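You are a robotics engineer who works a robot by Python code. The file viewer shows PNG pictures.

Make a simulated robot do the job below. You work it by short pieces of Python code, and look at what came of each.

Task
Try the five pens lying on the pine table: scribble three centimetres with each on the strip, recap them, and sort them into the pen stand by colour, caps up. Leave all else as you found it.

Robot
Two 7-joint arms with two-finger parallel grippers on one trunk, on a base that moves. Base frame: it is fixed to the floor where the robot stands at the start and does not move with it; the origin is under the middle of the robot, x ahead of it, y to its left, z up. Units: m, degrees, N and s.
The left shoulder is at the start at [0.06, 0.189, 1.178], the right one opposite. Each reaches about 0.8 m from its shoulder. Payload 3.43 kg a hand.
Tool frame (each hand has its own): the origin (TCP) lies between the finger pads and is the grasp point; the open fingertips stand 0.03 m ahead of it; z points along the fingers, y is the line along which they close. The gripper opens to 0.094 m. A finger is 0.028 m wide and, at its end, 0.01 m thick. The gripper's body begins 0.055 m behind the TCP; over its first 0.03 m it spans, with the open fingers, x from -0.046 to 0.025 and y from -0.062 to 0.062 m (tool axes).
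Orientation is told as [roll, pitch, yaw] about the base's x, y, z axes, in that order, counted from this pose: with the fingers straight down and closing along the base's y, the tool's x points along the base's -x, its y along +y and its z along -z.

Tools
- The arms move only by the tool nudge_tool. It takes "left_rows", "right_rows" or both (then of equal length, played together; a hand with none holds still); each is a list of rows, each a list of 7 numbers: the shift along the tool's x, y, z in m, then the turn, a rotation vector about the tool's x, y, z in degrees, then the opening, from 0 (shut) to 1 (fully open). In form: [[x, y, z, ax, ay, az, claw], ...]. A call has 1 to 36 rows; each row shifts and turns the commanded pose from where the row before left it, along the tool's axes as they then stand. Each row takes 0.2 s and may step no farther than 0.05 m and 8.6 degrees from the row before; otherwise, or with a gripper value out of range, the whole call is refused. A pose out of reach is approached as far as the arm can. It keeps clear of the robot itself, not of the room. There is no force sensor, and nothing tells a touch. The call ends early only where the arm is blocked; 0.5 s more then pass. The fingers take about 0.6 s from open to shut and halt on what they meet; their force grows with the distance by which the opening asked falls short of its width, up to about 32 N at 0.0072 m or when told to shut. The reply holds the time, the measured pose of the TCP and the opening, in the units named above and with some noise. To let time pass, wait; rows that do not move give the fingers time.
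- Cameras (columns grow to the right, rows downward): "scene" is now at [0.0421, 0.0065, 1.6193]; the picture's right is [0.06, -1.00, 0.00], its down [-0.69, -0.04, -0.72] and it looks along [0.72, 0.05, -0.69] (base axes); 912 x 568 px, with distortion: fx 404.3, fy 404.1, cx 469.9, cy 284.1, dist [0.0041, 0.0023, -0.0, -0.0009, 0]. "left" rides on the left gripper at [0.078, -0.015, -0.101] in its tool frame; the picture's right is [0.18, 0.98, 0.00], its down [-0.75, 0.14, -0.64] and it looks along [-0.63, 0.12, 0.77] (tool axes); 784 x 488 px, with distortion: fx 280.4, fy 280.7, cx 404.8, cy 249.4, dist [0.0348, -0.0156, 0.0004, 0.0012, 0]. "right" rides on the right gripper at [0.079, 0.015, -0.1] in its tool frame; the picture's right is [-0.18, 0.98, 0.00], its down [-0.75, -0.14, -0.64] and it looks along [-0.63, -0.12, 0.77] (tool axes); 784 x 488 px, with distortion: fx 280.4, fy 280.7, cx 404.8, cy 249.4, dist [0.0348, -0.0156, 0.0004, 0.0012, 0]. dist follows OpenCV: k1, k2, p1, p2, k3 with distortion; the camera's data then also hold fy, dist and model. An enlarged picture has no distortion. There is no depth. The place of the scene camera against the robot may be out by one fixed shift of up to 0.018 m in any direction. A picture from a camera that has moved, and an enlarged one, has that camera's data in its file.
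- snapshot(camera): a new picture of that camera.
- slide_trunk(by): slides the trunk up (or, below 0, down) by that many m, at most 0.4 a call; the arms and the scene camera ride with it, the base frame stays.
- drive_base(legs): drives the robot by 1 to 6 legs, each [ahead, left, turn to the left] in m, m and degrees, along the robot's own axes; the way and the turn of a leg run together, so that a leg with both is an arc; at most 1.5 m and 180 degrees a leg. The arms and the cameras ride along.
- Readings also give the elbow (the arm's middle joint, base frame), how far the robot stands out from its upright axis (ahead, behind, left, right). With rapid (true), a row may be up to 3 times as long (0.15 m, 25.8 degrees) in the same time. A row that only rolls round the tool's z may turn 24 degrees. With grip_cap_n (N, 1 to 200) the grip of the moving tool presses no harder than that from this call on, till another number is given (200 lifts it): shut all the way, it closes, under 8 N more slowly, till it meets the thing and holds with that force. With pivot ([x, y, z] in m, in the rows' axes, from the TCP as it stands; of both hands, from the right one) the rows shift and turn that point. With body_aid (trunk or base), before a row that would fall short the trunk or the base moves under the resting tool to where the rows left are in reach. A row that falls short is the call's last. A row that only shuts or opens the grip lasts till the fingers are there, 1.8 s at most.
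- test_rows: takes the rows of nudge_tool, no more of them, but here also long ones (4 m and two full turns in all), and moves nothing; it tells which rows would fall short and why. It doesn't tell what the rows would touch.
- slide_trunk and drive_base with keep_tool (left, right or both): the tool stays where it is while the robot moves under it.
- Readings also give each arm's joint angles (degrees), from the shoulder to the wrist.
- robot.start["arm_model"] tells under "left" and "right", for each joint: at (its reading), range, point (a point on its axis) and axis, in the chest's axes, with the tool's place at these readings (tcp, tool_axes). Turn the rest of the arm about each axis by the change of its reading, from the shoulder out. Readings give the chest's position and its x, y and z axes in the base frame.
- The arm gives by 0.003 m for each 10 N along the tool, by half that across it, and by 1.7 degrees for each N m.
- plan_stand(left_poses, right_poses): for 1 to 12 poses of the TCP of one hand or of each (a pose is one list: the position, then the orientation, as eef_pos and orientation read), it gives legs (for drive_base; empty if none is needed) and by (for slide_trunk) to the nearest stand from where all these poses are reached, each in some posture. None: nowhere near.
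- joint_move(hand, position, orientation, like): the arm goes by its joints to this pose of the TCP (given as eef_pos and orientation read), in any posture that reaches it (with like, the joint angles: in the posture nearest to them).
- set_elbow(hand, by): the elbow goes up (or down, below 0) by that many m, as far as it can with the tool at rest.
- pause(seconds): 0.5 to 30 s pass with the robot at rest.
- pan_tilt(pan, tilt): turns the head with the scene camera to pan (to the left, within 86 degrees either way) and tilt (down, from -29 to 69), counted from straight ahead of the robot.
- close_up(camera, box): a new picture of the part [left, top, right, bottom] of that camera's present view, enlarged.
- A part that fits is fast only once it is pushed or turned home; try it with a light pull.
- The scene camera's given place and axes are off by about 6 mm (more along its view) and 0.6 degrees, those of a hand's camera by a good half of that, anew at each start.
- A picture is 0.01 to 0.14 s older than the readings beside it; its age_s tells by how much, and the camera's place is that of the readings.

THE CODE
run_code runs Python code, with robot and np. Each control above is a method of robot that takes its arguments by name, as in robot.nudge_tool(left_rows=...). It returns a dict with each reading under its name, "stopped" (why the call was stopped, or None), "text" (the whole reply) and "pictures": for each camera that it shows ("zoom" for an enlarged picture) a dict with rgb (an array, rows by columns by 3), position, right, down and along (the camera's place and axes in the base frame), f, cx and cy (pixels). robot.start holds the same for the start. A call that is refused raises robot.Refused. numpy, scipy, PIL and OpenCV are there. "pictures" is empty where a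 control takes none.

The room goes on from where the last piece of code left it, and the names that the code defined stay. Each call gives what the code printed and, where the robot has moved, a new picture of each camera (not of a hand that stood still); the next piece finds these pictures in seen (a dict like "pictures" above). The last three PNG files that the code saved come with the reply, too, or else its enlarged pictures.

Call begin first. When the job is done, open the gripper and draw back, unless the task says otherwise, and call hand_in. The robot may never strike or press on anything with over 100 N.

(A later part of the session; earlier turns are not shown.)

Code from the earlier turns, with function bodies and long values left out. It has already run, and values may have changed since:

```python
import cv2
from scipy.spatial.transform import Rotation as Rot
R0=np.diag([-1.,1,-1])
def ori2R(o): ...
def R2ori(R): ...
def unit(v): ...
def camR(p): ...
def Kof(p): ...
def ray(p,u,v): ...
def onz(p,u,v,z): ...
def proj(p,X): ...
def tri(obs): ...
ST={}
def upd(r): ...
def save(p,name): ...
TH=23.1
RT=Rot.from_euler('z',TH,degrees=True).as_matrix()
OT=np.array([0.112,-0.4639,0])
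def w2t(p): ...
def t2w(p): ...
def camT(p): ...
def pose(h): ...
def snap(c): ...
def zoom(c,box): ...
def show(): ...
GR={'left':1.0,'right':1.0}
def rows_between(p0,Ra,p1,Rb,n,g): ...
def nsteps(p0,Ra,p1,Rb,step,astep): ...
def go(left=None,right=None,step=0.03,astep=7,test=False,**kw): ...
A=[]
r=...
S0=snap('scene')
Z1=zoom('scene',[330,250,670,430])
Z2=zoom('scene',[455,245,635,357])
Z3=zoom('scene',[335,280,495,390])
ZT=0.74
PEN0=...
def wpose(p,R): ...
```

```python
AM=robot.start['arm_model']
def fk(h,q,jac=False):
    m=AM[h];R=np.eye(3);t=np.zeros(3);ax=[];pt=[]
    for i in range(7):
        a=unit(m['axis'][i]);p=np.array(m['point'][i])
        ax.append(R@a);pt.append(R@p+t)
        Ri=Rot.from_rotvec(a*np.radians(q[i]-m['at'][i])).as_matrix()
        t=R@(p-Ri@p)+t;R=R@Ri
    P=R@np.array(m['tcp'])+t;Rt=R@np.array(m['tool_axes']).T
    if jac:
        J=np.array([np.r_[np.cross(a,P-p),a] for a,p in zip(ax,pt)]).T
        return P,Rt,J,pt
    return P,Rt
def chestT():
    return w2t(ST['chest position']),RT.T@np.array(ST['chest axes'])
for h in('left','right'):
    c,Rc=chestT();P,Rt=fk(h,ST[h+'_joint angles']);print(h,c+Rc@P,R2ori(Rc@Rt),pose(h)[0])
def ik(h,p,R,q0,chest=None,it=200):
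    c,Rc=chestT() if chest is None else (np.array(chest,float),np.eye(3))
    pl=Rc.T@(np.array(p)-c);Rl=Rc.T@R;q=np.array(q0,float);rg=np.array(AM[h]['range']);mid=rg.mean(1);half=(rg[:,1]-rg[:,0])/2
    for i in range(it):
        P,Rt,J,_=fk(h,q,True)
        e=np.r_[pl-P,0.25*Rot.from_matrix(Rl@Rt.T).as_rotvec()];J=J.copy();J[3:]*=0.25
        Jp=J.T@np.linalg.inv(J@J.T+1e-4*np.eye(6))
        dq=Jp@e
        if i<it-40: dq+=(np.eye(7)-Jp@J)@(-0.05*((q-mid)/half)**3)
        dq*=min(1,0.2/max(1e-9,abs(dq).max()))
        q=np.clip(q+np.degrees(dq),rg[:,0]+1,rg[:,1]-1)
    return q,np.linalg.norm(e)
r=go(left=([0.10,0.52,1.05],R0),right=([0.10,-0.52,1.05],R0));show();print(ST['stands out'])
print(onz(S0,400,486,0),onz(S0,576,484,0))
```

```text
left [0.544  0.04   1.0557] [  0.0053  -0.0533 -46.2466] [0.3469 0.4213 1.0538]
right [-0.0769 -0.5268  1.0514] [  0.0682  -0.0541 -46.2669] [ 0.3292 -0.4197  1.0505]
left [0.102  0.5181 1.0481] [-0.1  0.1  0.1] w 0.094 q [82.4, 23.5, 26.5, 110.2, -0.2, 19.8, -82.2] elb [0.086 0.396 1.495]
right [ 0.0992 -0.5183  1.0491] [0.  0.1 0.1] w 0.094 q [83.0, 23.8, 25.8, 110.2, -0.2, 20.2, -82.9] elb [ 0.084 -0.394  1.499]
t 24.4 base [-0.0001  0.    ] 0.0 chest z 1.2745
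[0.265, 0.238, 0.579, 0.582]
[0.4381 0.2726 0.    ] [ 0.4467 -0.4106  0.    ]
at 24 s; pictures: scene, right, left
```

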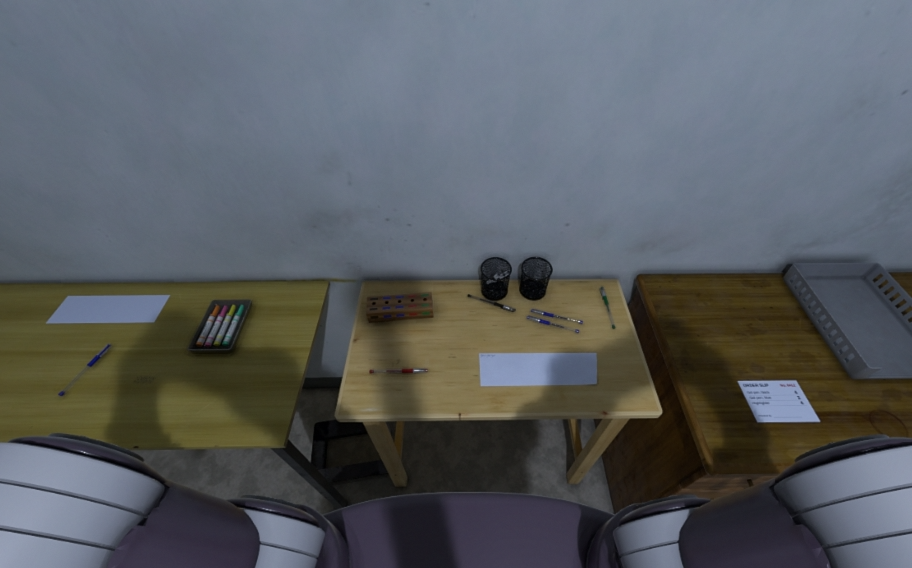

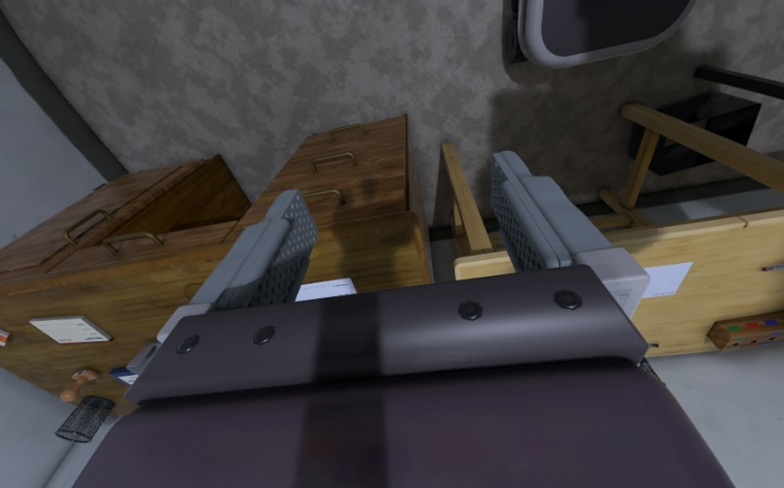

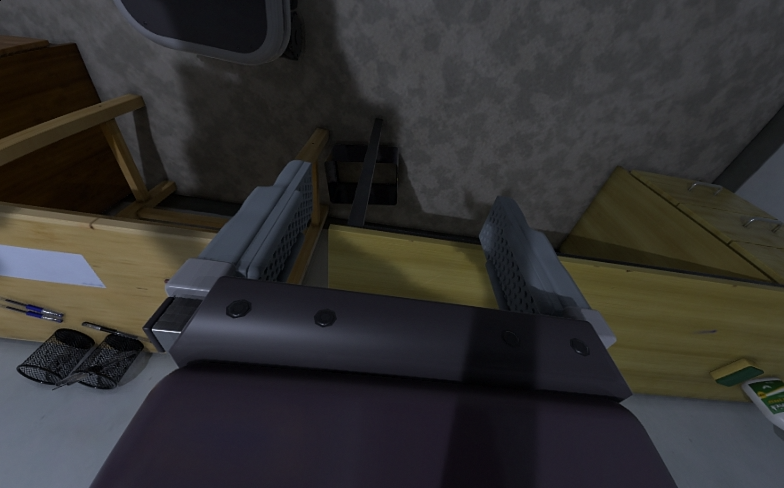

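```python
def chestT():
    return w2t(ST['chest position']),RT.T@np.array(ST['chest axes']).T
for h in('left','right'):
    c,Rc=chestT();P,Rt=fk(h,ST[h+'_joint angles']);print(h,c+Rc@P,R2ori(Rc@Rt),pose(h)[0])
L=camT(seen['left']);Rr=camT(seen['right'])
for z in(0.05,0.1,0.2,0.3):
    print(z,onz(Rr,590,66,z),onz(Rr,510,45,z),onz(L,230,62,z),onz(L,303,40,z))
print('legs',onz(Rr,447,144,0),onz(Rr,625,106,0),onz(L,318,129,0),onz(L,140,100,0))
def yawR(y): return Rot.from_euler('z',y,degrees=True).as_matrix()@R0
for bx in(0.16,0.2,0.24):
  for cz in(0.95,1.0,1.05,1.1,1.15):
    out=[]
    for h,p,y in(('right',[0.75,-0.405,0.772],0),('right',[0.72,-0.24,0.772],-90),('left',[0.755,-0.08,0.772],68),('right',[0.755,-0.08,0.772],68)):
        q,e=ik(h,p,yawR(y),[0,50,20,60,0,45,0],chest=[bx,-0.07,cz]);out.append(round(e,3))
    print(bx,cz,out,q.round())
```

```text
left [0.1016 0.5186 1.0484] [ 0.0184 -0.0291  0.0631] [0.102  0.5181 1.0481]
right [ 0.0992 -0.5188  1.0499] [-0.0035 -0.0237  0.1366] [ 0.0992 -0.5183  1.0491]
0.05 [0.267  0.0606 0.05  ] [ 0.1605 -0.1973  0.05  ] [ 0.2531 -0.0316  0.05  ] [0.1497 0.2035 0.05  ]
0.1 [0.2558 0.0349 0.1   ] [ 0.1542 -0.2113  0.1   ] [ 0.2426 -0.0072  0.1   ] [0.144  0.2172 0.1   ]
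0.2 [ 0.2334 -0.0165  0.2   ] [ 0.1414 -0.2392  0.2   ] [0.2217 0.0414 0.2   ] [0.1325 0.2444 0.2   ]
0.3 [ 0.211  -0.0679  0.3   ] [ 0.1287 -0.2672  0.3   ] [0.2008 0.09   0.3   ] [0.121  0.2717 0.3   ]
legs [ 0.4486 -0.4135  0.    ] [0.4346 0.2406 0.    ] [0.4281 0.2338 0.    ] [ 0.4477 -0.4027  0.    ]
0.16 0.95 [np.float64(0.045), np.float64(0.0), np.float64(0.084), np.float64(0.07)] [-18.  70. -12.  55.   0.  54. -50.]
0.16 1.0 [np.float64(0.016), np.float64(0.0), np.float64(0.055), np.float64(0.041)] [-18.  75. -11.  54.   0.  54. -50.]
0.16 1.05 [np.float64(0.0), np.float64(0.0), np.float64(0.036), np.float64(0.021)] [-18.  81.  -9.  50.   0.  54. -50.]
0.16 1.1 [np.float64(0.0), np.float64(0.0), np.float64(0.033), np.float64(0.014)] [-18.  89.  -9.  43.   0.  54. -50.]
0.16 1.15 [np.float64(0.0), np.float64(0.0), np.float64(0.063), np.float64(0.032)] [-18. 102. -12.  31.   0.  54. -50.]
0.2 0.95 [np.float64(0.0), np.float64(0.0), np.float64(0.021), np.float64(0.013)] [-20.  58.  -3.  69.   0.  54. -48.]
0.2 1.0 [np.float64(0.0), np.float64(0.0), np.float64(0.0), np.float64(0.0)] [-20.  59.   6.  63.   0.  52. -48.]
0.2 1.05 [np.float64(0.0), np.float64(0.0), np.float64(0.0), np.float64(0.0)] [-20.  65.   7.  61.   0.  47. -48.]
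0.2 1.1 [np.float64(0.0), np.float64(0.0), np.float64(0.0), np.float64(0.0)] [-20.  72.   7.  57.   0.  44. -48.]
0.2 1.15 [np.float64(0.0), np.float64(0.0), np.float64(0.0), np.float64(0.0)] [-20.  81.   5.  50.   0.  43. -48.]
0.24 0.95 [np.float64(0.0), np.float64(0.0), np.float64(0.0), np.float64(0.0)] [-21.  46.   7.  77.   0.  49. -47.]
0.24 1.0 [np.float64(0.0), np.float64(0.0), np.float64(0.0), np.float64(0.0)] [-21.  51.   9.  76.   0.  44. -47.]
0.24 1.05 [np.float64(0.0), np.float64(0.0), np.float64(0.0), np.float64(0.0)] [-21.  57.  11.  73.   0.  39. -47.]
0.24 1.1 [np.float64(0.0), np.float64(0.0), np.float64(0.0), np.float64(0.0)] [-21.  64.  12.  69.   0.  36. -47.]
0.24 1.15 [np.float64(0.0), np.float64(0.0), np.float64(0.0), np.float64(0.0)] [-21.  72.  12.  63.   0.  33. -47.]
at 24 s; pictures: none, as the robot has not moved
```

```python
r=upd(robot.drive_base(legs=[[0,-0.068,0.6],[0.14,0,0]]));show()
```

```text
left [0.2362 0.4522 1.0488] [ 0.1 -0.2  0.5] w 0.094 q [82.5, 23.4, 26.6, 110.2, 0.6, 19.7, -83.2] elb [0.219 0.328 1.498]
right [ 0.2436 -0.5849  1.0486] [-0.  -0.1  0.6] w 0.094 q [83.1, 23.9, 25.8, 110.2, 0.3, 20.2, -83.3] elb [ 0.226 -0.46   1.498]
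t 26.9 base [ 0.1369 -0.0647] 0.7 chest z 1.2749
at 27 s; pictures: scene, right, left
```

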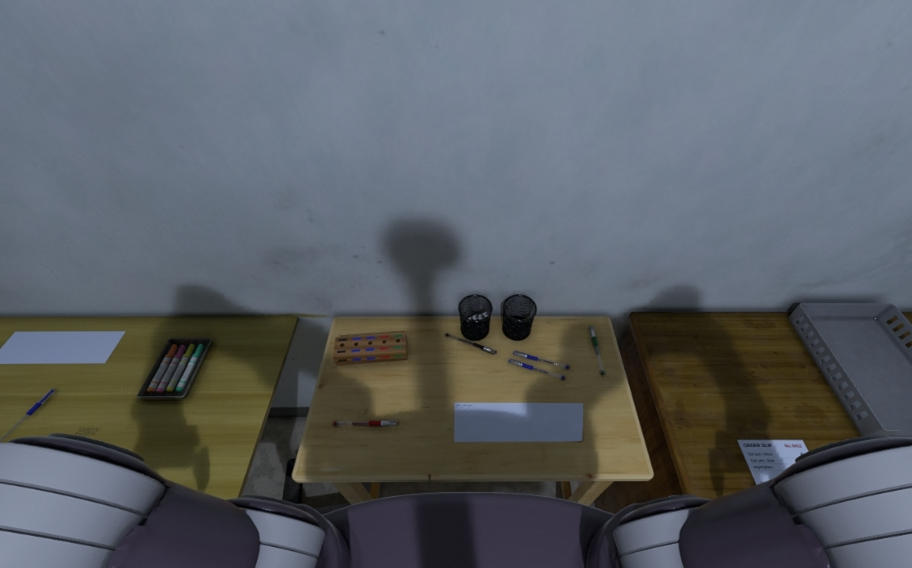

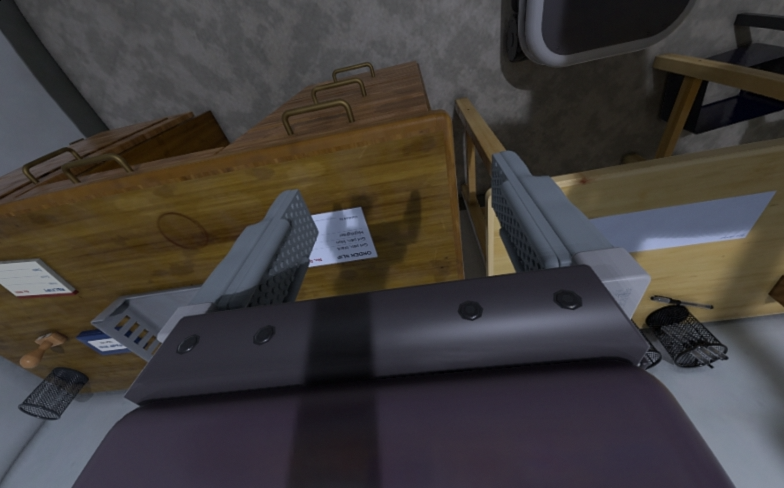

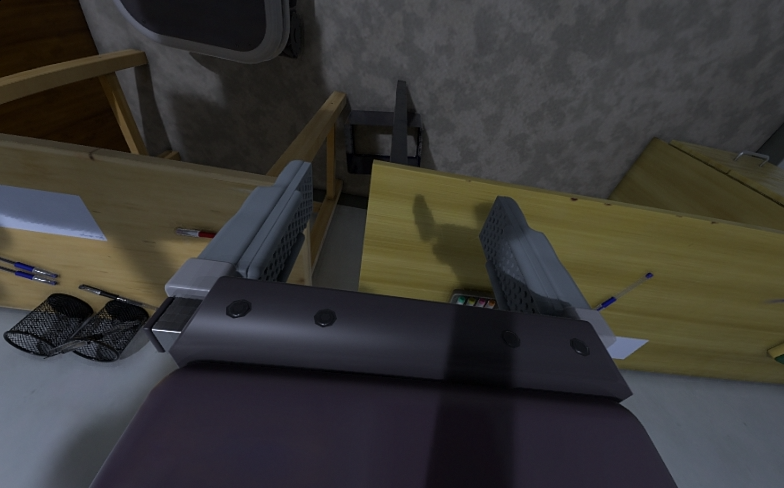

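```python
r=upd(robot.drive_base(legs=[[0.07,0,0]]));show()
r=go(left=([0.50,0.30,1.07],R0),right=([0.50,-0.42,1.07],R0))
r=upd(robot.slide_trunk(by=-0.12));r=upd(robot.pan_tilt(pan=0,tilt=60));show()
```

```text
left [0.308  0.4536 1.0474] [ 0.1 -0.1  0.6] w 0.094 q [82.5, 23.4, 26.6, 110.2, 0.6, 19.7, -83.2] elb [0.29  0.33  1.495]
right [ 0.318  -0.5851  1.0487] [0.  0.  0.7] w 0.094 q [83.1, 23.9, 25.8, 110.1, 0.3, 20.2, -83.3] elb [ 0.3   -0.459  1.497]
t 28.4 base [ 0.2081 -0.0633] 0.6 chest z 1.275
left [0.4979 0.3001 0.9522] [ 0.1  0.1 -0.2] w 0.094 q [36.5, 14.4, 28.0, 119.3, -0.2, 18.1, -37.3] elb [0.404 0.228 1.404]
right [ 0.4979 -0.4183  0.9523] [ 0.2 -0.2  0.1] w 0.094 q [37.1, 13.6, 28.0, 121.6, 1.0, 16.7, -37.4] elb [ 0.406 -0.355  1.407]
t 34.0 base [ 0.2079 -0.0634] 0.6 chest z 1.1559
at 34 s; pictures: scene, right, left
```

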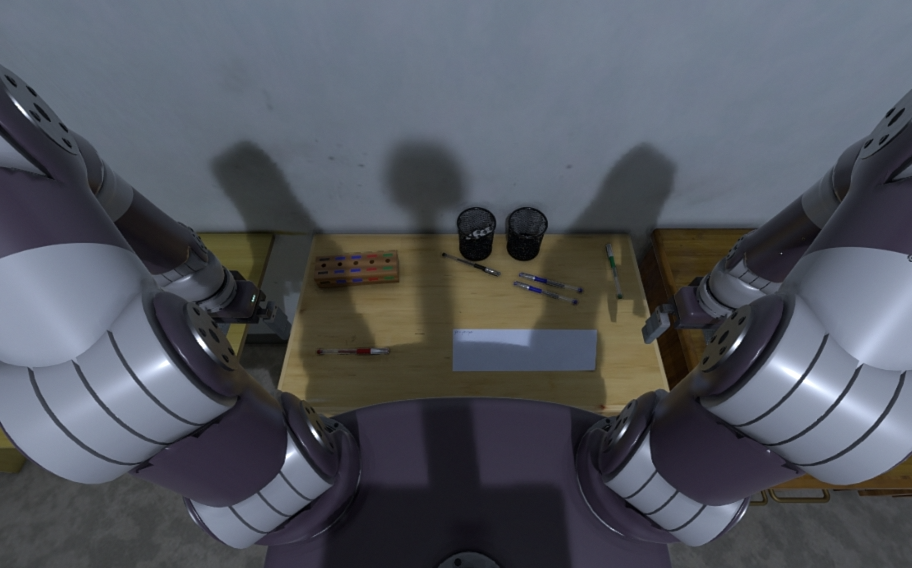

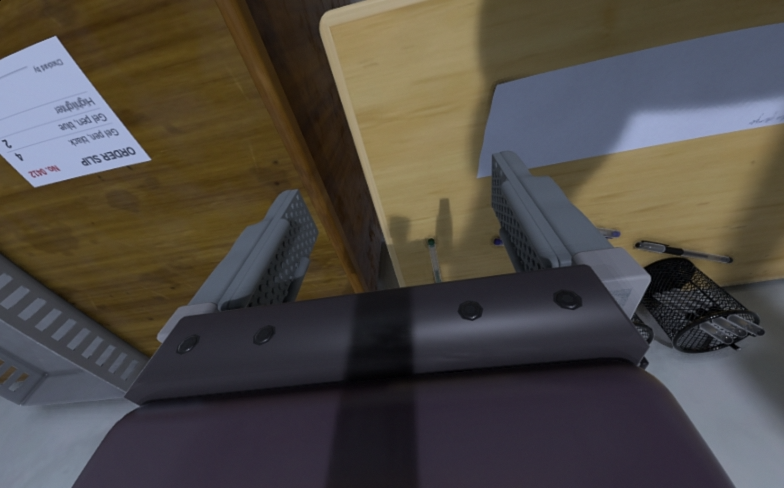

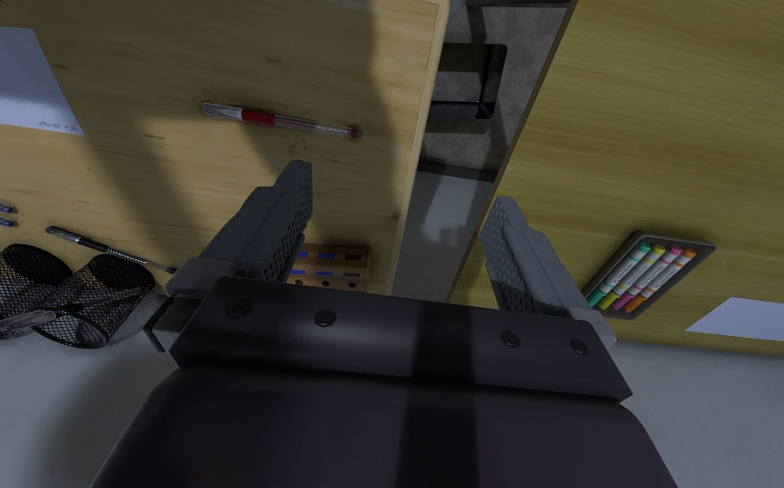

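```python
def O(r,p,y): return ori2R([r,p,y])
def rotv(v): return Rot.from_rotvec(np.radians(np.array(v,float))).as_matrix()
def Rz(a): return rotv([0,0,a])
def Ry(a): return rotv([0,a,0])
def Rx(a): return rotv([a,0,0])
CAL={'left':[],'right':[]}
def calview(h,p,R):
    r=go(**{h:(p,R)});upd(robot.pause(seconds=0.5))
    c=snap(h);CAL[h].append((c,pose(h)))
    print(len(CAL[h])-1,pose(h)[0],R2ori(pose(h)[1]).round(1),ST[h+'_joint angles'])
V=[([0.58,-0.20,0.92],R0),([0.56,-0.12,0.86],R0),([0.58,-0.26,0.86],Rz(-40)@R0),([0.56,-0.12,0.90],Rz(-90)@R0),
([0.56,-0.24,0.90],Rz(-90)@Ry(20)@R0),([0.56,-0.12,0.88],Rz(-90)@Ry(-25)@R0),([0.56,-0.2,0.88],Ry(-25)@R0),([0.56,-0.2,0.88],Rz(50)@R0),([0.56,-0.22,0.88],Rz(90)@R0),([0.6,-0.2,0.9],Rx(20)@R0)]
for p,R in V: calview('right',p,R)
def sheet(ims,cols,scale=0.5):
    ims=[cv2.resize(i,None,fx=scale,fy=scale,interpolation=cv2.INTER_AREA) for i in ims]
    h=max(i.shape[0] for i in ims);w=max(i.shape[1] for i in ims);rows=-(-len(ims)//cols)
    S=np.zeros((rows*h,cols*w,3),np.uint8)
    for k,i in enumerate(ims): S[k//cols*h:k//cols*h+i.shape[0],k%cols*w:k%cols*w+i.shape[1]]=i
    return S
save(sheet([c['rgb'] for c,_ in CAL['right']],3),'a.png')
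```

```text
0 [ 0.5792 -0.2001  0.9187] [-0.4  0.2 -0. ] [-9.3, 22.3, 28.9, 113.0, -1.2, 15.8, 11.0]
1 [ 0.5581 -0.12    0.8594] [ 0.2 -0.2 -0. ] [-24.2, 31.6, 32.9, 107.1, 1.1, 8.1, 23.8]
2 [ 0.5822 -0.2599  0.8613] [ -0.    0.2 -40.1] [2.3, 31.1, 33.0, 108.3, 1.6, 7.8, 36.9]
3 [ 0.5598 -0.1213  0.8977] [ -0.3  -0.1 -90.1] [-23.9, 26.2, 29.8, 110.7, 0.1, 13.4, 114.5]
4 [ 0.5606 -0.2385  0.9006] [  0.3  20.  -90. ] [11.7, 8.3, 58.6, 96.5, 46.0, 27.9, 36.1]
5 [ 0.5598 -0.1202  0.88  ] [ -0.1 -25.  -89.7] [-36.5, 34.5, 32.7, 96.0, -33.8, 37.3, 157.6]
6 [ 0.5585 -0.2001  0.8779] [  0.  -25.5  -0.1] [-14.1, -18.5, 90.8, 94.6, -151.2, 13.2, 165.3]
7 [ 0.5603 -0.201   0.8816] [-0.4 -1.  47.4] [-9.4, 35.1, 24.3, 118.5, -165.0, -1.2, 127.5]
8 [ 0.5598 -0.2182  0.8802] [ 0.2  0.  90.2] [-5.8, 41.7, 13.3, 124.8, -164.8, -0.4, 81.0]
9 [ 0.6014 -0.2011  0.9001] [20.2  0.   0.2] [4.0, 41.4, 14.1, 115.9, -114.8, -22.3, 112.7]
at 60 s; pictures: scene, right, a.png
```

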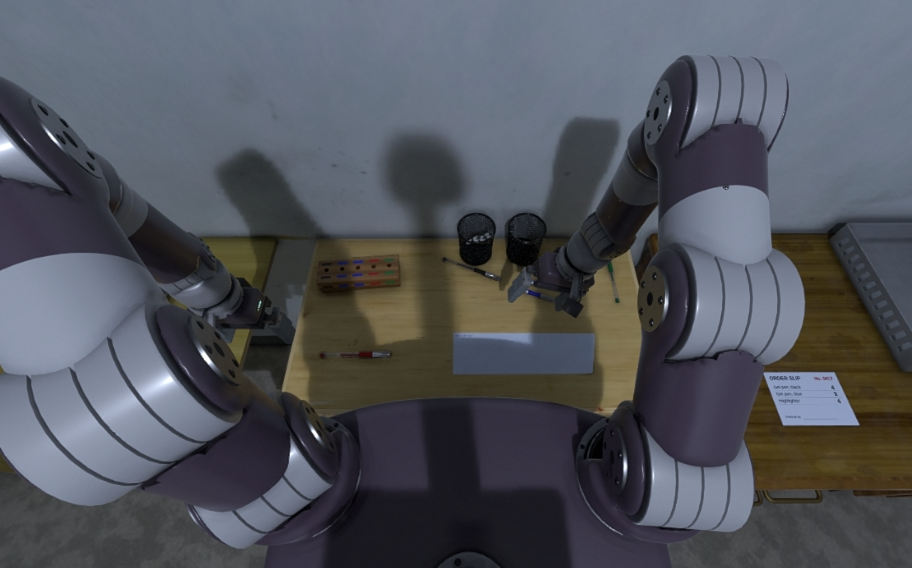

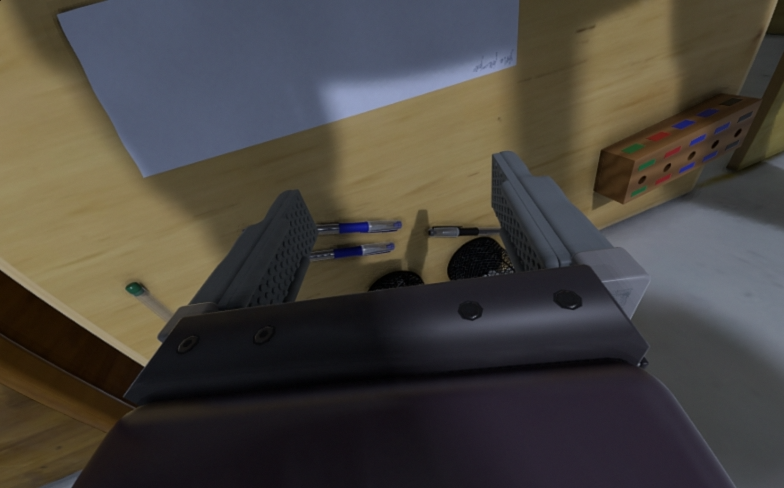

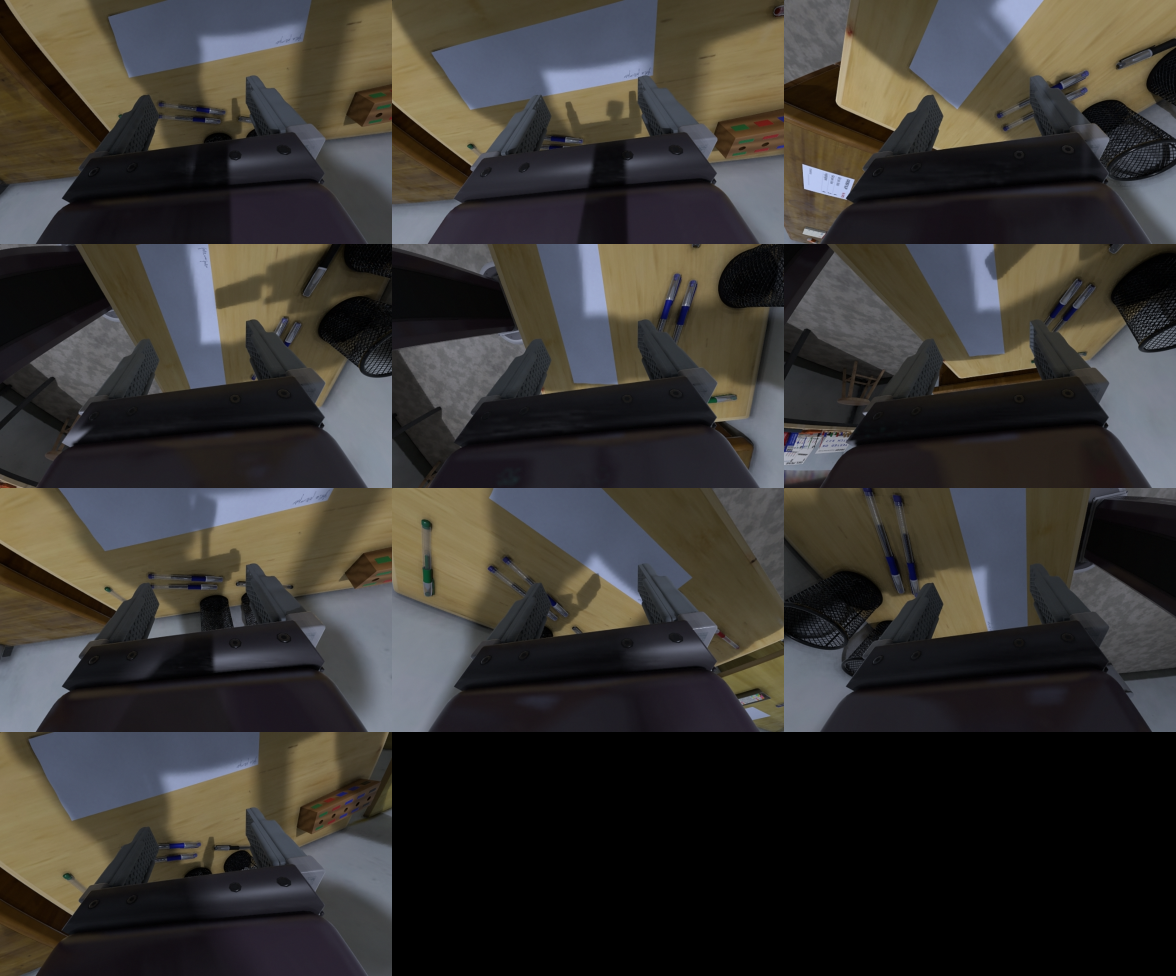

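```python
def jm(h,p,R,like=None):
    w=wpose(p,R)
    kw={} if like is None else dict(like=[float(x) for x in like])
    return upd(robot.joint_move(hand=h,position=w[:3],orientation=w[3:],**kw))
go(right=([0.56,-0.25,0.95],R0))
jm('right',[0.52,-0.42,0.95],R0,[30,15,28,120,0,17,-30]);show()
V=[([0.56,0.02,0.92],R0),([0.55,-0.06,0.86],R0),([0.56,-0.06,0.88],Rz(-40)@R0),([0.56,-0.04,0.90],Rz(-90)@R0),
([0.56,-0.08,0.90],Rz(-90)@Ry(20)@R0),([0.56,-0.05,0.88],Ry(20)@R0),([0.56,-0.05,0.88],Rz(45)@R0),([0.55,-0.05,0.88],Rz(90)@R0),([0.55,-0.02,0.88],Rz(90)@Ry(-20)@R0),([0.56,-0.08,0.9],Rx(-20)@R0),([0.54,0.0,0.9],Rx(20)@R0)]
for p,R in V: calview('left',p,R)
save(sheet([c['rgb'] for c,_ in CAL['left']],3),'a.png')
```

```text
left [0.4987 0.2989 0.9498] [ 0.1  0.1 -0.2] w 0.094 q [36.5, 9.7, 38.7, 112.6, -0.2, 18.9, -37.2] elb [0.402 0.225 1.4  ]
right [ 0.5214 -0.421   0.9495] [ 0.   0.  -0.2] w 0.094 q [34.7, 21.9, 20.6, 121.5, 0.2, 16.0, -34.1] elb [ 0.431 -0.361  1.405]
t 65.3 base [ 0.2079 -0.0634] 0.6 chest z 1.1647
0 [0.5615 0.0198 0.9233] [ 0.  -0.1  0. ] [-20.1, 15.5, 38.8, 107.3, 0.1, 18.2, 19.4]
1 [ 0.5493 -0.0592  0.8583] [ 0.1 -0.1  0.1] [-33.6, 28.7, 40.8, 96.9, -0.1, 13.5, 33.1]
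2 [ 0.5595 -0.0614  0.8808] [  0.1   0.2 -40. ] [-32.8, 26.8, 38.7, 96.9, 0.0, 17.7, -7.9]
3 [ 0.5581 -0.0374  0.8997] [ -0.1  -0.3 -90. ] [-29.5, 22.0, 39.1, 100.8, 1.0, 17.9, -62.0]
4 [ 0.5617 -0.0807  0.9002] [  0.4  19.9 -89.6] [-43.7, 33.8, 33.1, 86.3, -22.0, 42.5, -28.3]
5 [ 0.5586 -0.0495  0.8804] [ 0.2 20.5 -0.2] [-26.2, 37.1, 33.5, 84.4, 12.2, 44.2, 15.0]
6 [ 0.5623 -0.0498  0.88  ] [-0.2  0.1 45. ] [-31.1, 26.7, 38.1, 98.6, 0.6, 16.3, 74.9]
7 [ 0.5498 -0.0508  0.8798] [-0.1 -0.1 90. ] [-32.5, 25.6, 39.2, 100.0, -0.3, 15.1, 122.2]
8 [ 0.5499 -0.0205  0.8812] [  0.2 -19.7  90.1] [-37.7, 29.0, 39.8, 93.4, -29.0, 33.5, 153.5]
9 [ 0.5576 -0.0793  0.8983] [-19.5  -0.3   0.1] [-25.6, 45.3, 0.1, 127.4, -84.8, -17.6, 110.9]
10 [ 0.5518 -0.0497  0.8982] [-5.3 -0.3 -0.3] [-29.2, 49.3, -11.3, 133.0, -142.6, -7.5, 171.0]
at 91 s; pictures: scene, right, left, a.png
```

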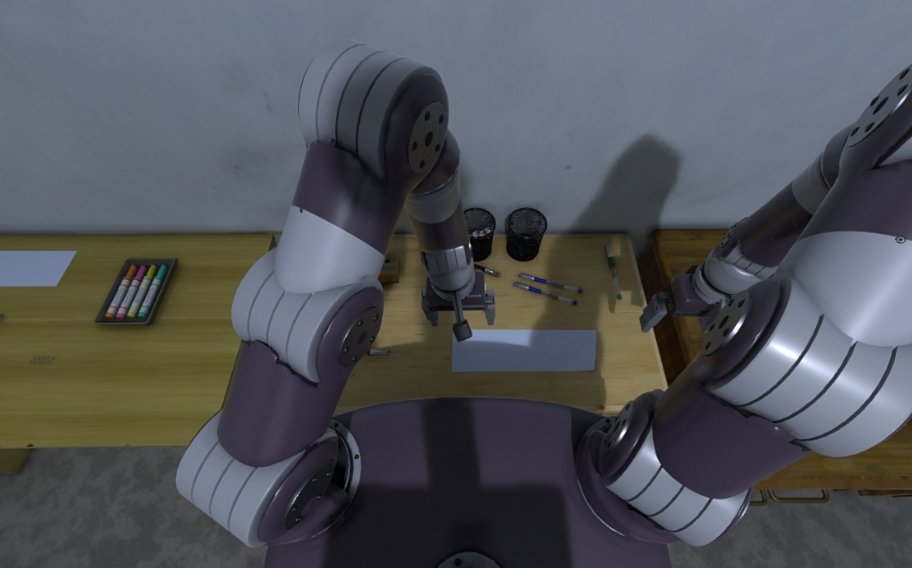

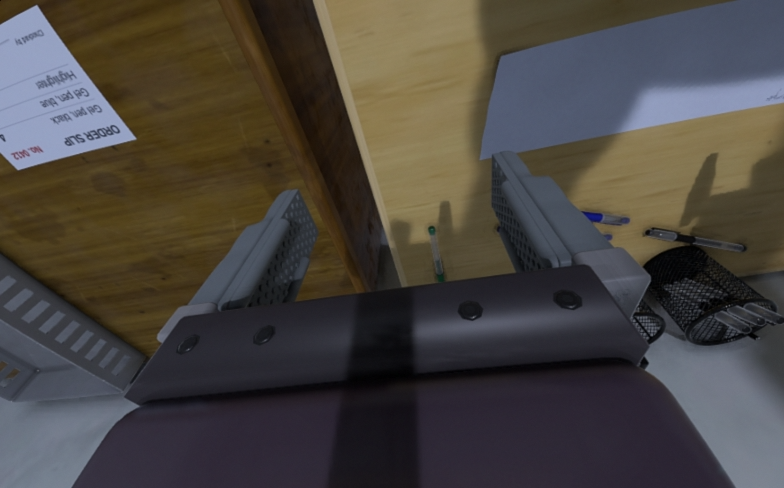

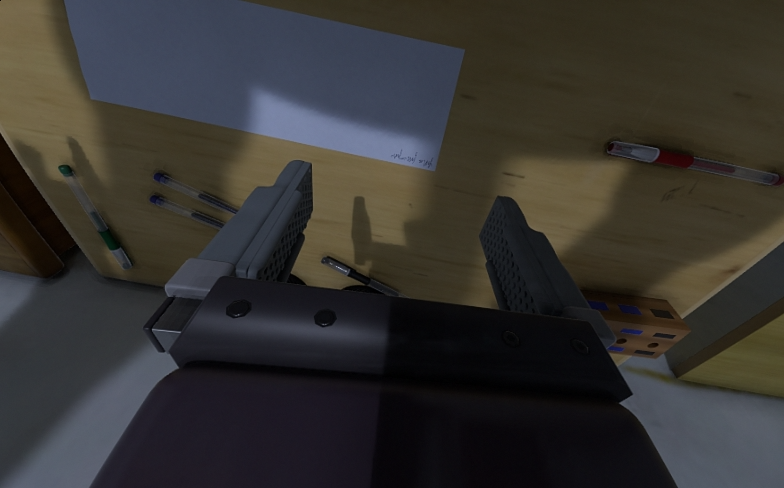

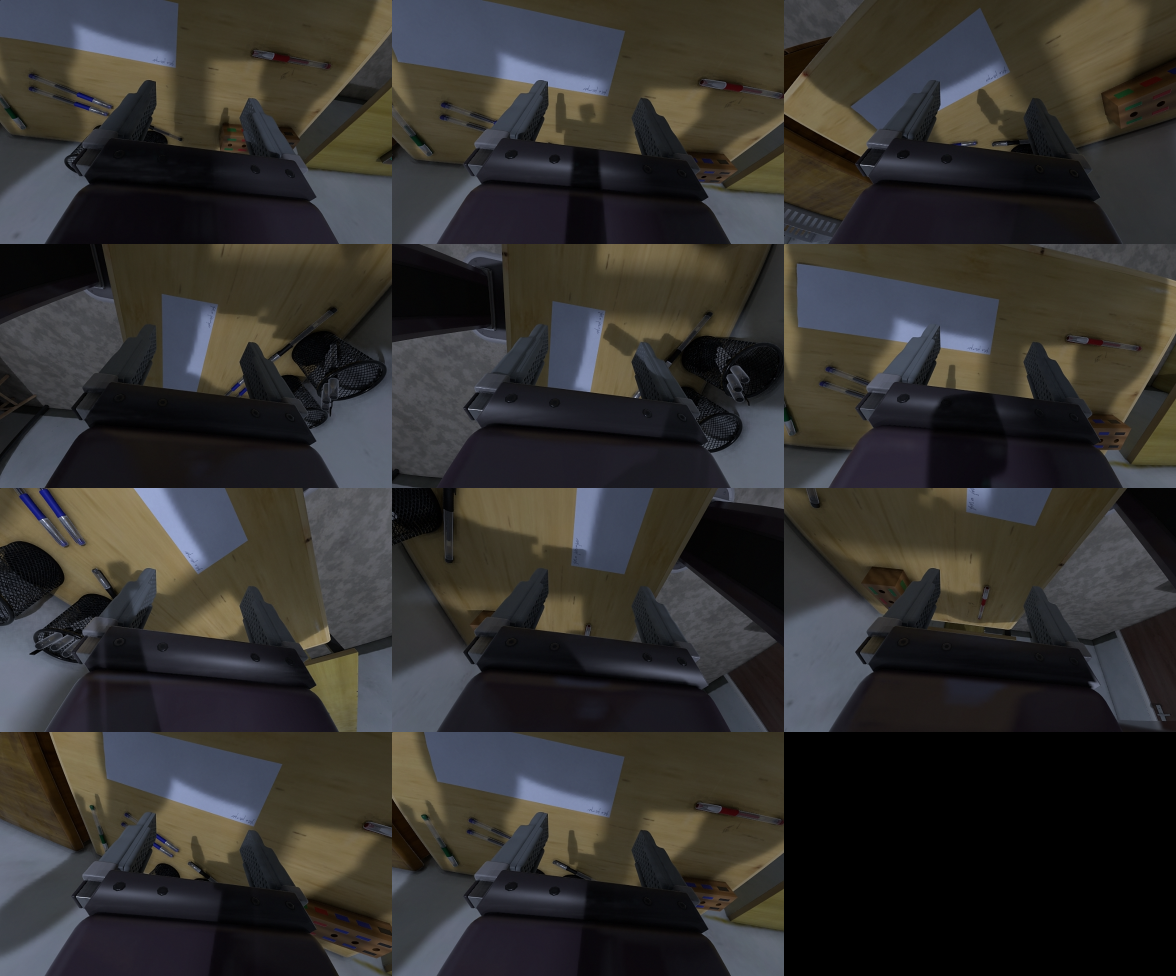

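```python
from scipy.optimize import least_squares
from scipy.ndimage import map_coordinates, gaussian_filter
go(left=([0.55,-0.02,0.96],None))
jm('left',[0.52,0.28,0.95],R0,[30,15,28,120,0,17,-30]);show()
MASK={}
m=np.zeros((488,784),np.uint8);cv2.fillPoly(m,[np.array([(120,400),(155,325),(200,295),(240,225),(280,185),(302,185),(322,230),(305,295),(512,268),(486,205),(488,148),(520,148),(560,175),(655,275),(650,365),(784,488),(60,488)])],1);MASK['right']=cv2.dilate(m,np.ones((9,9)))
m=np.zeros((488,784),np.uint8);cv2.fillPoly(m,[np.array([(138,330),(180,255),(255,182),(290,156),(316,158),(318,210),(292,280),(492,305),(475,230),(495,192),(520,198),(620,330),(640,400),(690,488),(80,488),(170,370)])],1);MASK['left']=cv2.dilate(m,np.ones((9,9)))
def corr(c,x):
    q=dict(c);R=camR(c);q['position']=np.array(c['position'])+R@x[:3];R2=R@Rot.from_rotvec(x[3:6]).as_matrix()
    q['right'],q['down'],q['along']=R2.T;return q
def rays(p,uv):
    d=p.get('dist',None)
    x=cv2.undistortPoints(np.array(uv,float).reshape(-1,1,2),Kof(p),np.zeros(5) if d is None else np.array(d,float))[:,0]
    D=np.c_[x,np.ones(len(x))]@camR(p).T;return D/np.linalg.norm(D,axis=1)[:,None]
def paper_c(pp):
    x,y,a,w,hh,z=pp;u=np.array([np.cos(a),np.sin(a),0]);v=np.array([-np.sin(a),np.cos(a),0]);c=np.array([x,y,z])
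    return np.array([c+u*w/2+v*hh/2,c+u*w/2-v*hh/2,c-u*w/2-v*hh/2,c-u*w/2+v*hh/2])
def edges(c,h,pp,rng=10):
    C=paper_c(pp);im=c['rgb'].astype(float);ch=gaussian_filter(im[...,2]-0.72*im[...,0],0.7);out=[]
    for e in(0,2,3,1):
        a,b=C[e],C[(e+1)%4]
        for t in np.linspace(0.06,0.94,40 if e in(0,2) else 16):
            X=a+(b-a)*t
            if (X-c['position'])@c['along']<0.05: continue
            uv=proj(c,X);n=proj(c,X+0.001*unit(X-C.mean(0)-unit(b-a)*((X-C.mean(0))@unit(b-a))))-uv
            tt=unit(proj(c,X+0.001*unit(b-a))-uv);n=unit(n-tt*(n@tt))
            s=np.arange(-rng,rng+.01,0.25);P=uv+s[:,None]*n
            if P[:,0].min()<2 or P[:,1].min()<2 or P[:,0].max()>im.shape[1]-3 or P[:,1].max()>im.shape[0]-3: continue
            if h in MASK and MASK[h][P[:,1].astype(int),P[:,0].astype(int)].any(): continue
            v=map_coordinates(ch,[P[:,1],P[:,0]],order=1);g=-np.gradient(v);k=g.argmax()
            if g[k]<2 or k<8 or k>len(s)-9: continue
            w=np.clip(g[k-7:k+8],0,None);out.append((e,*(uv+n*(s[k-7:k+8]@w/w.sum()))))
    return np.array(out).reshape(-1,3)
pp=np.array([0.547,-0.175,0.012,0.096,0.305,0.74]);XC={'left':np.zeros(6),'right':np.zeros(6)}
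for rng in(16,10,6):
    OBS=[(h,c,edges(corr(c,XC[h]),h,pp,rng)) for h in CAL for c,_ in CAL[h]]
    def res(x,split=False):
        C=paper_c(x[:6]);o=[]
        for h,c,E in OBS:
            if not len(E): o.append(np.zeros(0));continue
            q=corr(c,x[6:12] if h=='left' else x[12:18]);D=rays(q,E[:,1:]);e=E[:,0].astype(int)
            N=np.cross(C[e]-q['position'],C[(e+1)%4]-q['position']);N/=np.linalg.norm(N,axis=1)[:,None]
            o.append((N*D).sum(1)*280*np.where(e==1,0.3,1))
        if split: return o
        return np.concatenate(o+[x[6:18]/np.tile([.004]*3+[.007]*3,2)])
    s=least_squares(res,np.r_[pp,XC['left'],XC['right']],loss='soft_l1',f_scale=0.5,x_scale=0.001)
    pp=s.x[:6];XC={'left':s.x[6:12],'right':s.x[12:18]}
    print(pp,XC['left'][:3]*1e3,np.degrees(XC['left'][3:]),XC['right'][:3]*1e3,np.degrees(XC['right'][3:]))
print([(len(o),round(float(np.sqrt(np.mean(o**2))),2)) for o in res(s.x,True)])
```

```text
left [0.5196 0.281  0.9513] [ 0.3 -0.1 -0.2] w 0.094 q [30.9, 21.3, 17.1, 124.3, -0.5, 17.2, -31.2] elb [0.421 0.219 1.404]
right [ 0.5216 -0.4198  0.9512] [-0.1 -0.1 -0.2] w 0.094 q [34.6, 21.5, 17.2, 123.6, 0.2, 17.7, -34.0] elb [ 0.422 -0.355  1.404]
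t 95.8 base [ 0.2079 -0.0634] 0.6 chest z 1.1525
[ 0.5396 -0.1818  0.0138  0.0942  0.3054  0.744 ] [ 1.0328  0.2705 -0.4894] [-0.5038  0.1671 -0.2263] [5.4029 4.2074 4.4082] [-0.0815 -0.1852 -0.3404]
[ 0.5396 -0.1827  0.0139  0.0944  0.3074  0.7439] [ 1.1284  0.2329 -0.0744] [-0.4962  0.1705 -0.2271] [7.0471 5.6306 5.3948] [ 0.0643 -0.4407 -0.3887]
[ 0.5396 -0.1828  0.0139  0.0944  0.3075  0.7438] [ 1.093   0.2555 -0.0849] [-0.4883  0.1783 -0.2264] [7.2142 5.4822 5.4754] [ 0.0495 -0.4741 -0.4036]
[(56, 0.32), (68, 0.65), (82, 0.46), (62, 0.56), (43, 0.44), (90, 0.49), (42, 0.74), (43, 1.06), (21, 0.74), (86, 0.47), (80, 0.53), (65, 0.33), (84, 0.46), (41, 0.66), (73, 0.33), (65, 0.38), (81, 0.78), (46, 0.24), (63, 0.79), (55, 0.55), (51, 0.63)]
at 96 s; pictures: scene, left
```

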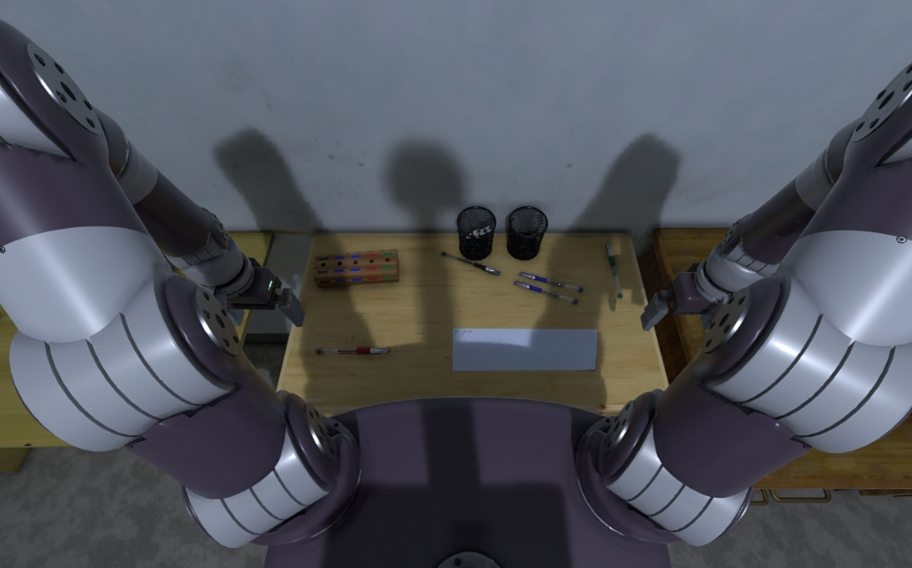

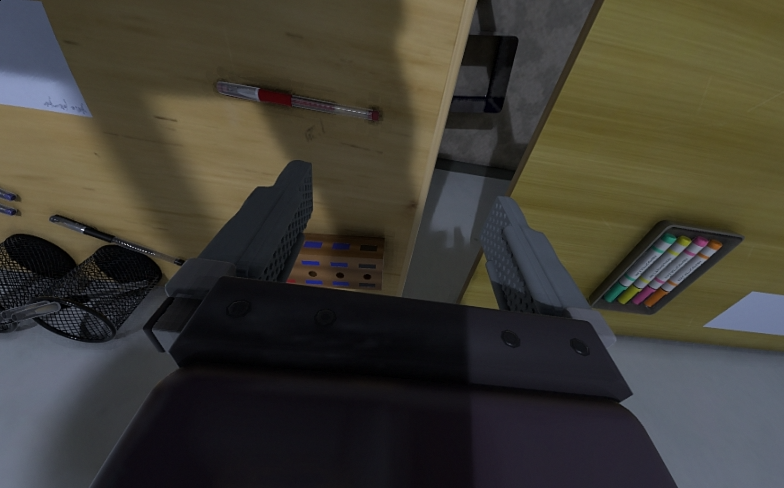

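```python
ZT=0.7437
XC['scene']=np.zeros(6)
def snap(c):
    r=robot.snapshot(camera=c); q=corr(camT(r['pictures'][c]),XC[c]); q['poses']={h:pose(h) for h in('left','right')}; return q
def zoom(c,box):
    r=robot.close_up(camera=c,box=[int(round(b)) for b in box]); q=corr(camT(r['pictures']['zoom']),XC[c]); q['poses']={h:pose(h) for h in('left','right')}; return q
def zat(c,X,half):
    s=snap(c);u,v=proj(s,X);H,W=s['rgb'].shape[:2];hv=half*H/W
    u=np.clip(u,half,W-half);v=np.clip(v,hv,H-hv)
    return zoom(c,[u-half,v-hv,u+half,v+hv])
def tp(h,v,ps=None):
    p,R=pose(h) if ps is None else ps; return p+np.array(v,float)@R.T
def bright(im,g=0.7): return (255*(im/255.)**g).astype(np.uint8)
def draw(c,pts=(),lines=(),g=0.7,col=(255,255,0)):
    im=bright(c['rgb'],g).copy()
    for X in pts:
        u,v=proj(c,X)
        if abs(u)<5000 and abs(v)<5000: cv2.drawMarker(im,(int(round(u)),int(round(v))),col,cv2.MARKER_CROSS,9,1)
    for l in lines:
        uv=proj(c,np.array(l));cv2.polylines(im,[np.round(uv*16).astype(np.int32)],False,(0,255,255),1,cv2.LINE_AA,4)
    return im
def grip(h,w,cap=None,extra=1):
    GR[h]=float(np.clip(w/0.094,0,1));kw={} if cap is None else dict(grip_cap_n=cap)
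    return upd(robot.nudge_tool(**{h+'_rows':[[0,0,0,0,0,0,GR[h]]]*extra},**kw))
def fl(h):
    w=ST[h+'_grip_width']/2
    return [tp(h,[[-.014,s*w,-.03],[-.014,s*w,.03],[.014,s*w,.03],[.014,s*w,-.03]]) for s in(1,-1)]
ims=[]
for h in('left','right'):
    c=zoom(h,[250,110,560,303]);ims.append(draw(c,[pose(h)[0]],fl(h)))
for h in('left','right'):
    grip(h,0.02);c=zoom(h,[300,150,520,287]);ims.append(draw(c,[pose(h)[0]],fl(h)))
save(sheet(ims,2,1),'a.png');show()
```

```text
left [0.5209 0.2817 0.9489] [ 0.1  0.3 -0. ] w 0.0198 q [30.9, 21.6, 17.2, 124.0, -0.7, 17.3, -31.0] elb [0.424 0.223 1.404]
right [ 0.5203 -0.4196  0.9504] [ 0.   0.1 -0.2] w 0.0197 q [34.6, 21.7, 17.4, 123.4, 0.0, 17.7, -33.8] elb [ 0.423 -0.359  1.406]
t 97.8 base [ 0.2079 -0.0634] 0.6 chest z 1.1527
at 98 s; pictures: scene, right, left, a.png
```

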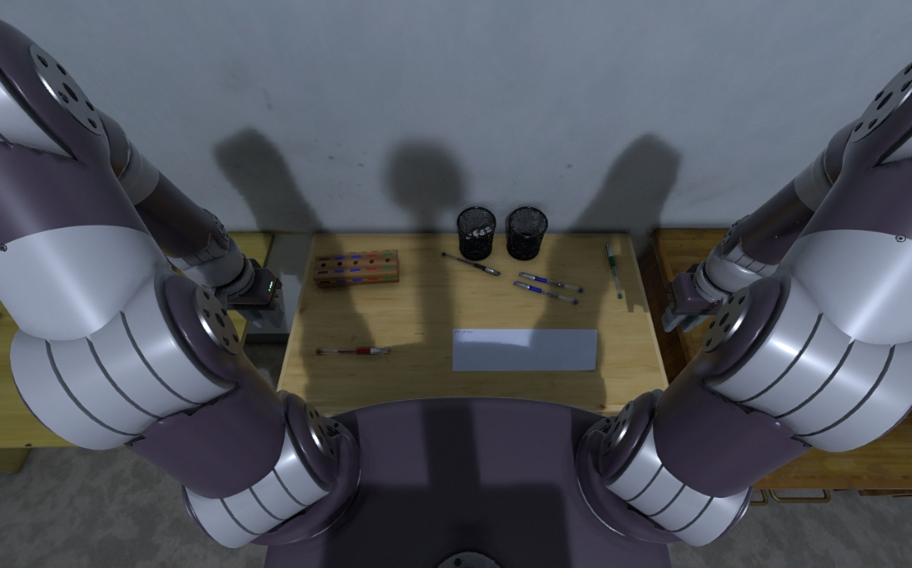

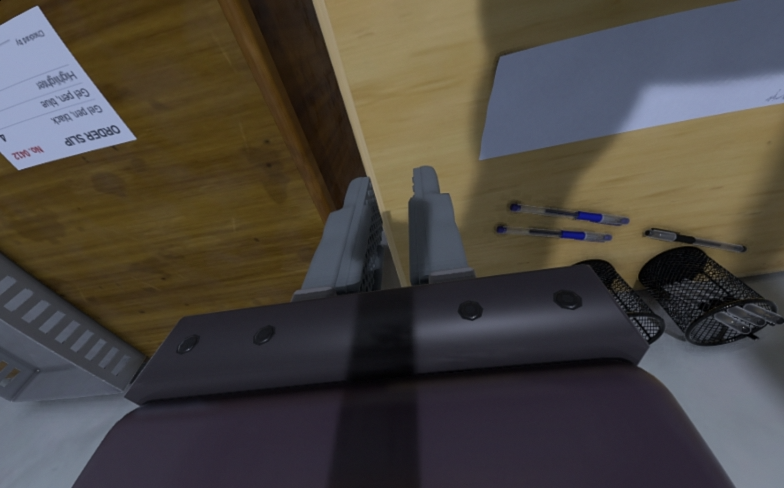

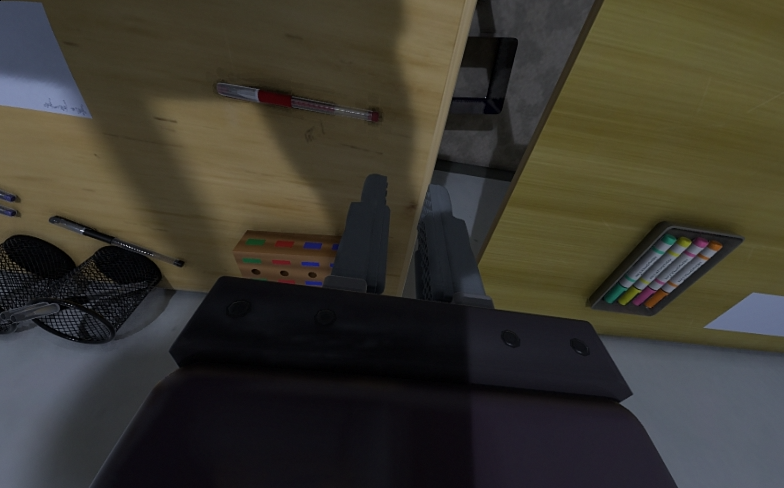

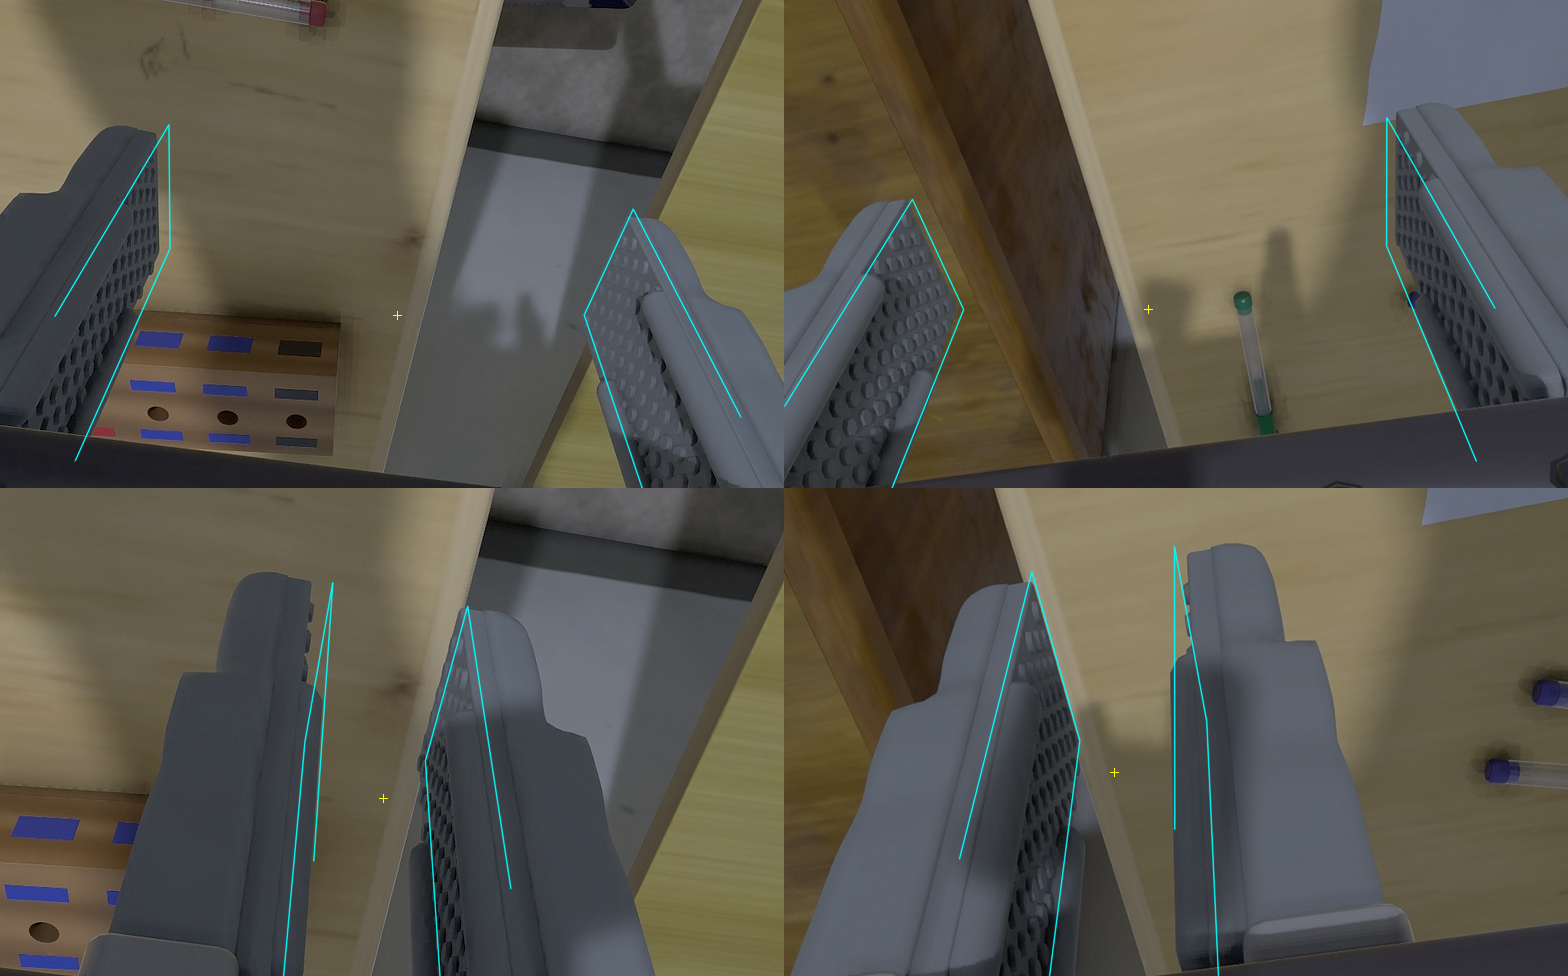

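```python
def go(left=None,right=None,step=0.03,astep=7,test=False,**kw):
    T={h:t for h,t in(('left',left),('right',right)) if t is not None}
    S={h:pose(h) for h in T}
    T={h:(np.array(t[0],float),S[h][1] if t[1] is None else t[1]) for h,t in T.items()}
    n=max(nsteps(*S[h],*T[h],step,astep) for h in T)
    rows={h+'_rows':rows_between(*S[h],*T[h],n,GR[h]) for h in T}
    if test:
        r=robot.test_rows(**{k:v[:36] for k,v in rows.items()});print(r['text']);return r
    for i in range(0,n,36):
        r=upd(robot.nudge_tool(**{k:v[i:i+36] for k,v in rows.items()},**kw))
        if r['stopped']: break
    for h in T:
        p,R=pose(h);e=np.linalg.norm(p-T[h][0]);a=np.degrees(Rot.from_matrix(R.T@T[h][1]).magnitude())
        if e>0.007 or a>2.5:
            show();print(r['text'][:400]);raise RuntimeError(f'{h} fell short {e:.4f} {a:.1f}')
    return r
grip('right',0);c=zoom('right',[300,150,520,287]);save(draw(c),'c.png');print(ST['right_grip_width'])
grip('right',0.03);grip('left',0.094)
go(left=([0.565,0.19,0.82],R0));show()
A1=zat('left',[0.53,0.19,ZT],170);save(draw(A1),'a.png')
A2=zat('left',[0.53,0.14,ZT],70);save(draw(A2),'b.png')
```

```text
0.0
left [0.5636 0.1881 0.8215] [-0.2  0.4 -0. ] w 0.094 q [11.6, 41.6, 27.3, 110.5, 6.5, 0.9, -18.9] elb [0.527 0.181 1.299]
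right [ 0.5193 -0.4197  0.9497] [ 0.2 -0.2 -0.1] w 0.0301 q [34.8, 21.4, 17.6, 123.9, 0.8, 17.0, -34.7] elb [ 0.424 -0.355  1.403]
t 101.5 base [ 0.2079 -0.0634] 0.6 chest z 1.1546
at 101 s; pictures: scene, right, left, c.png, a.png, b.png
```

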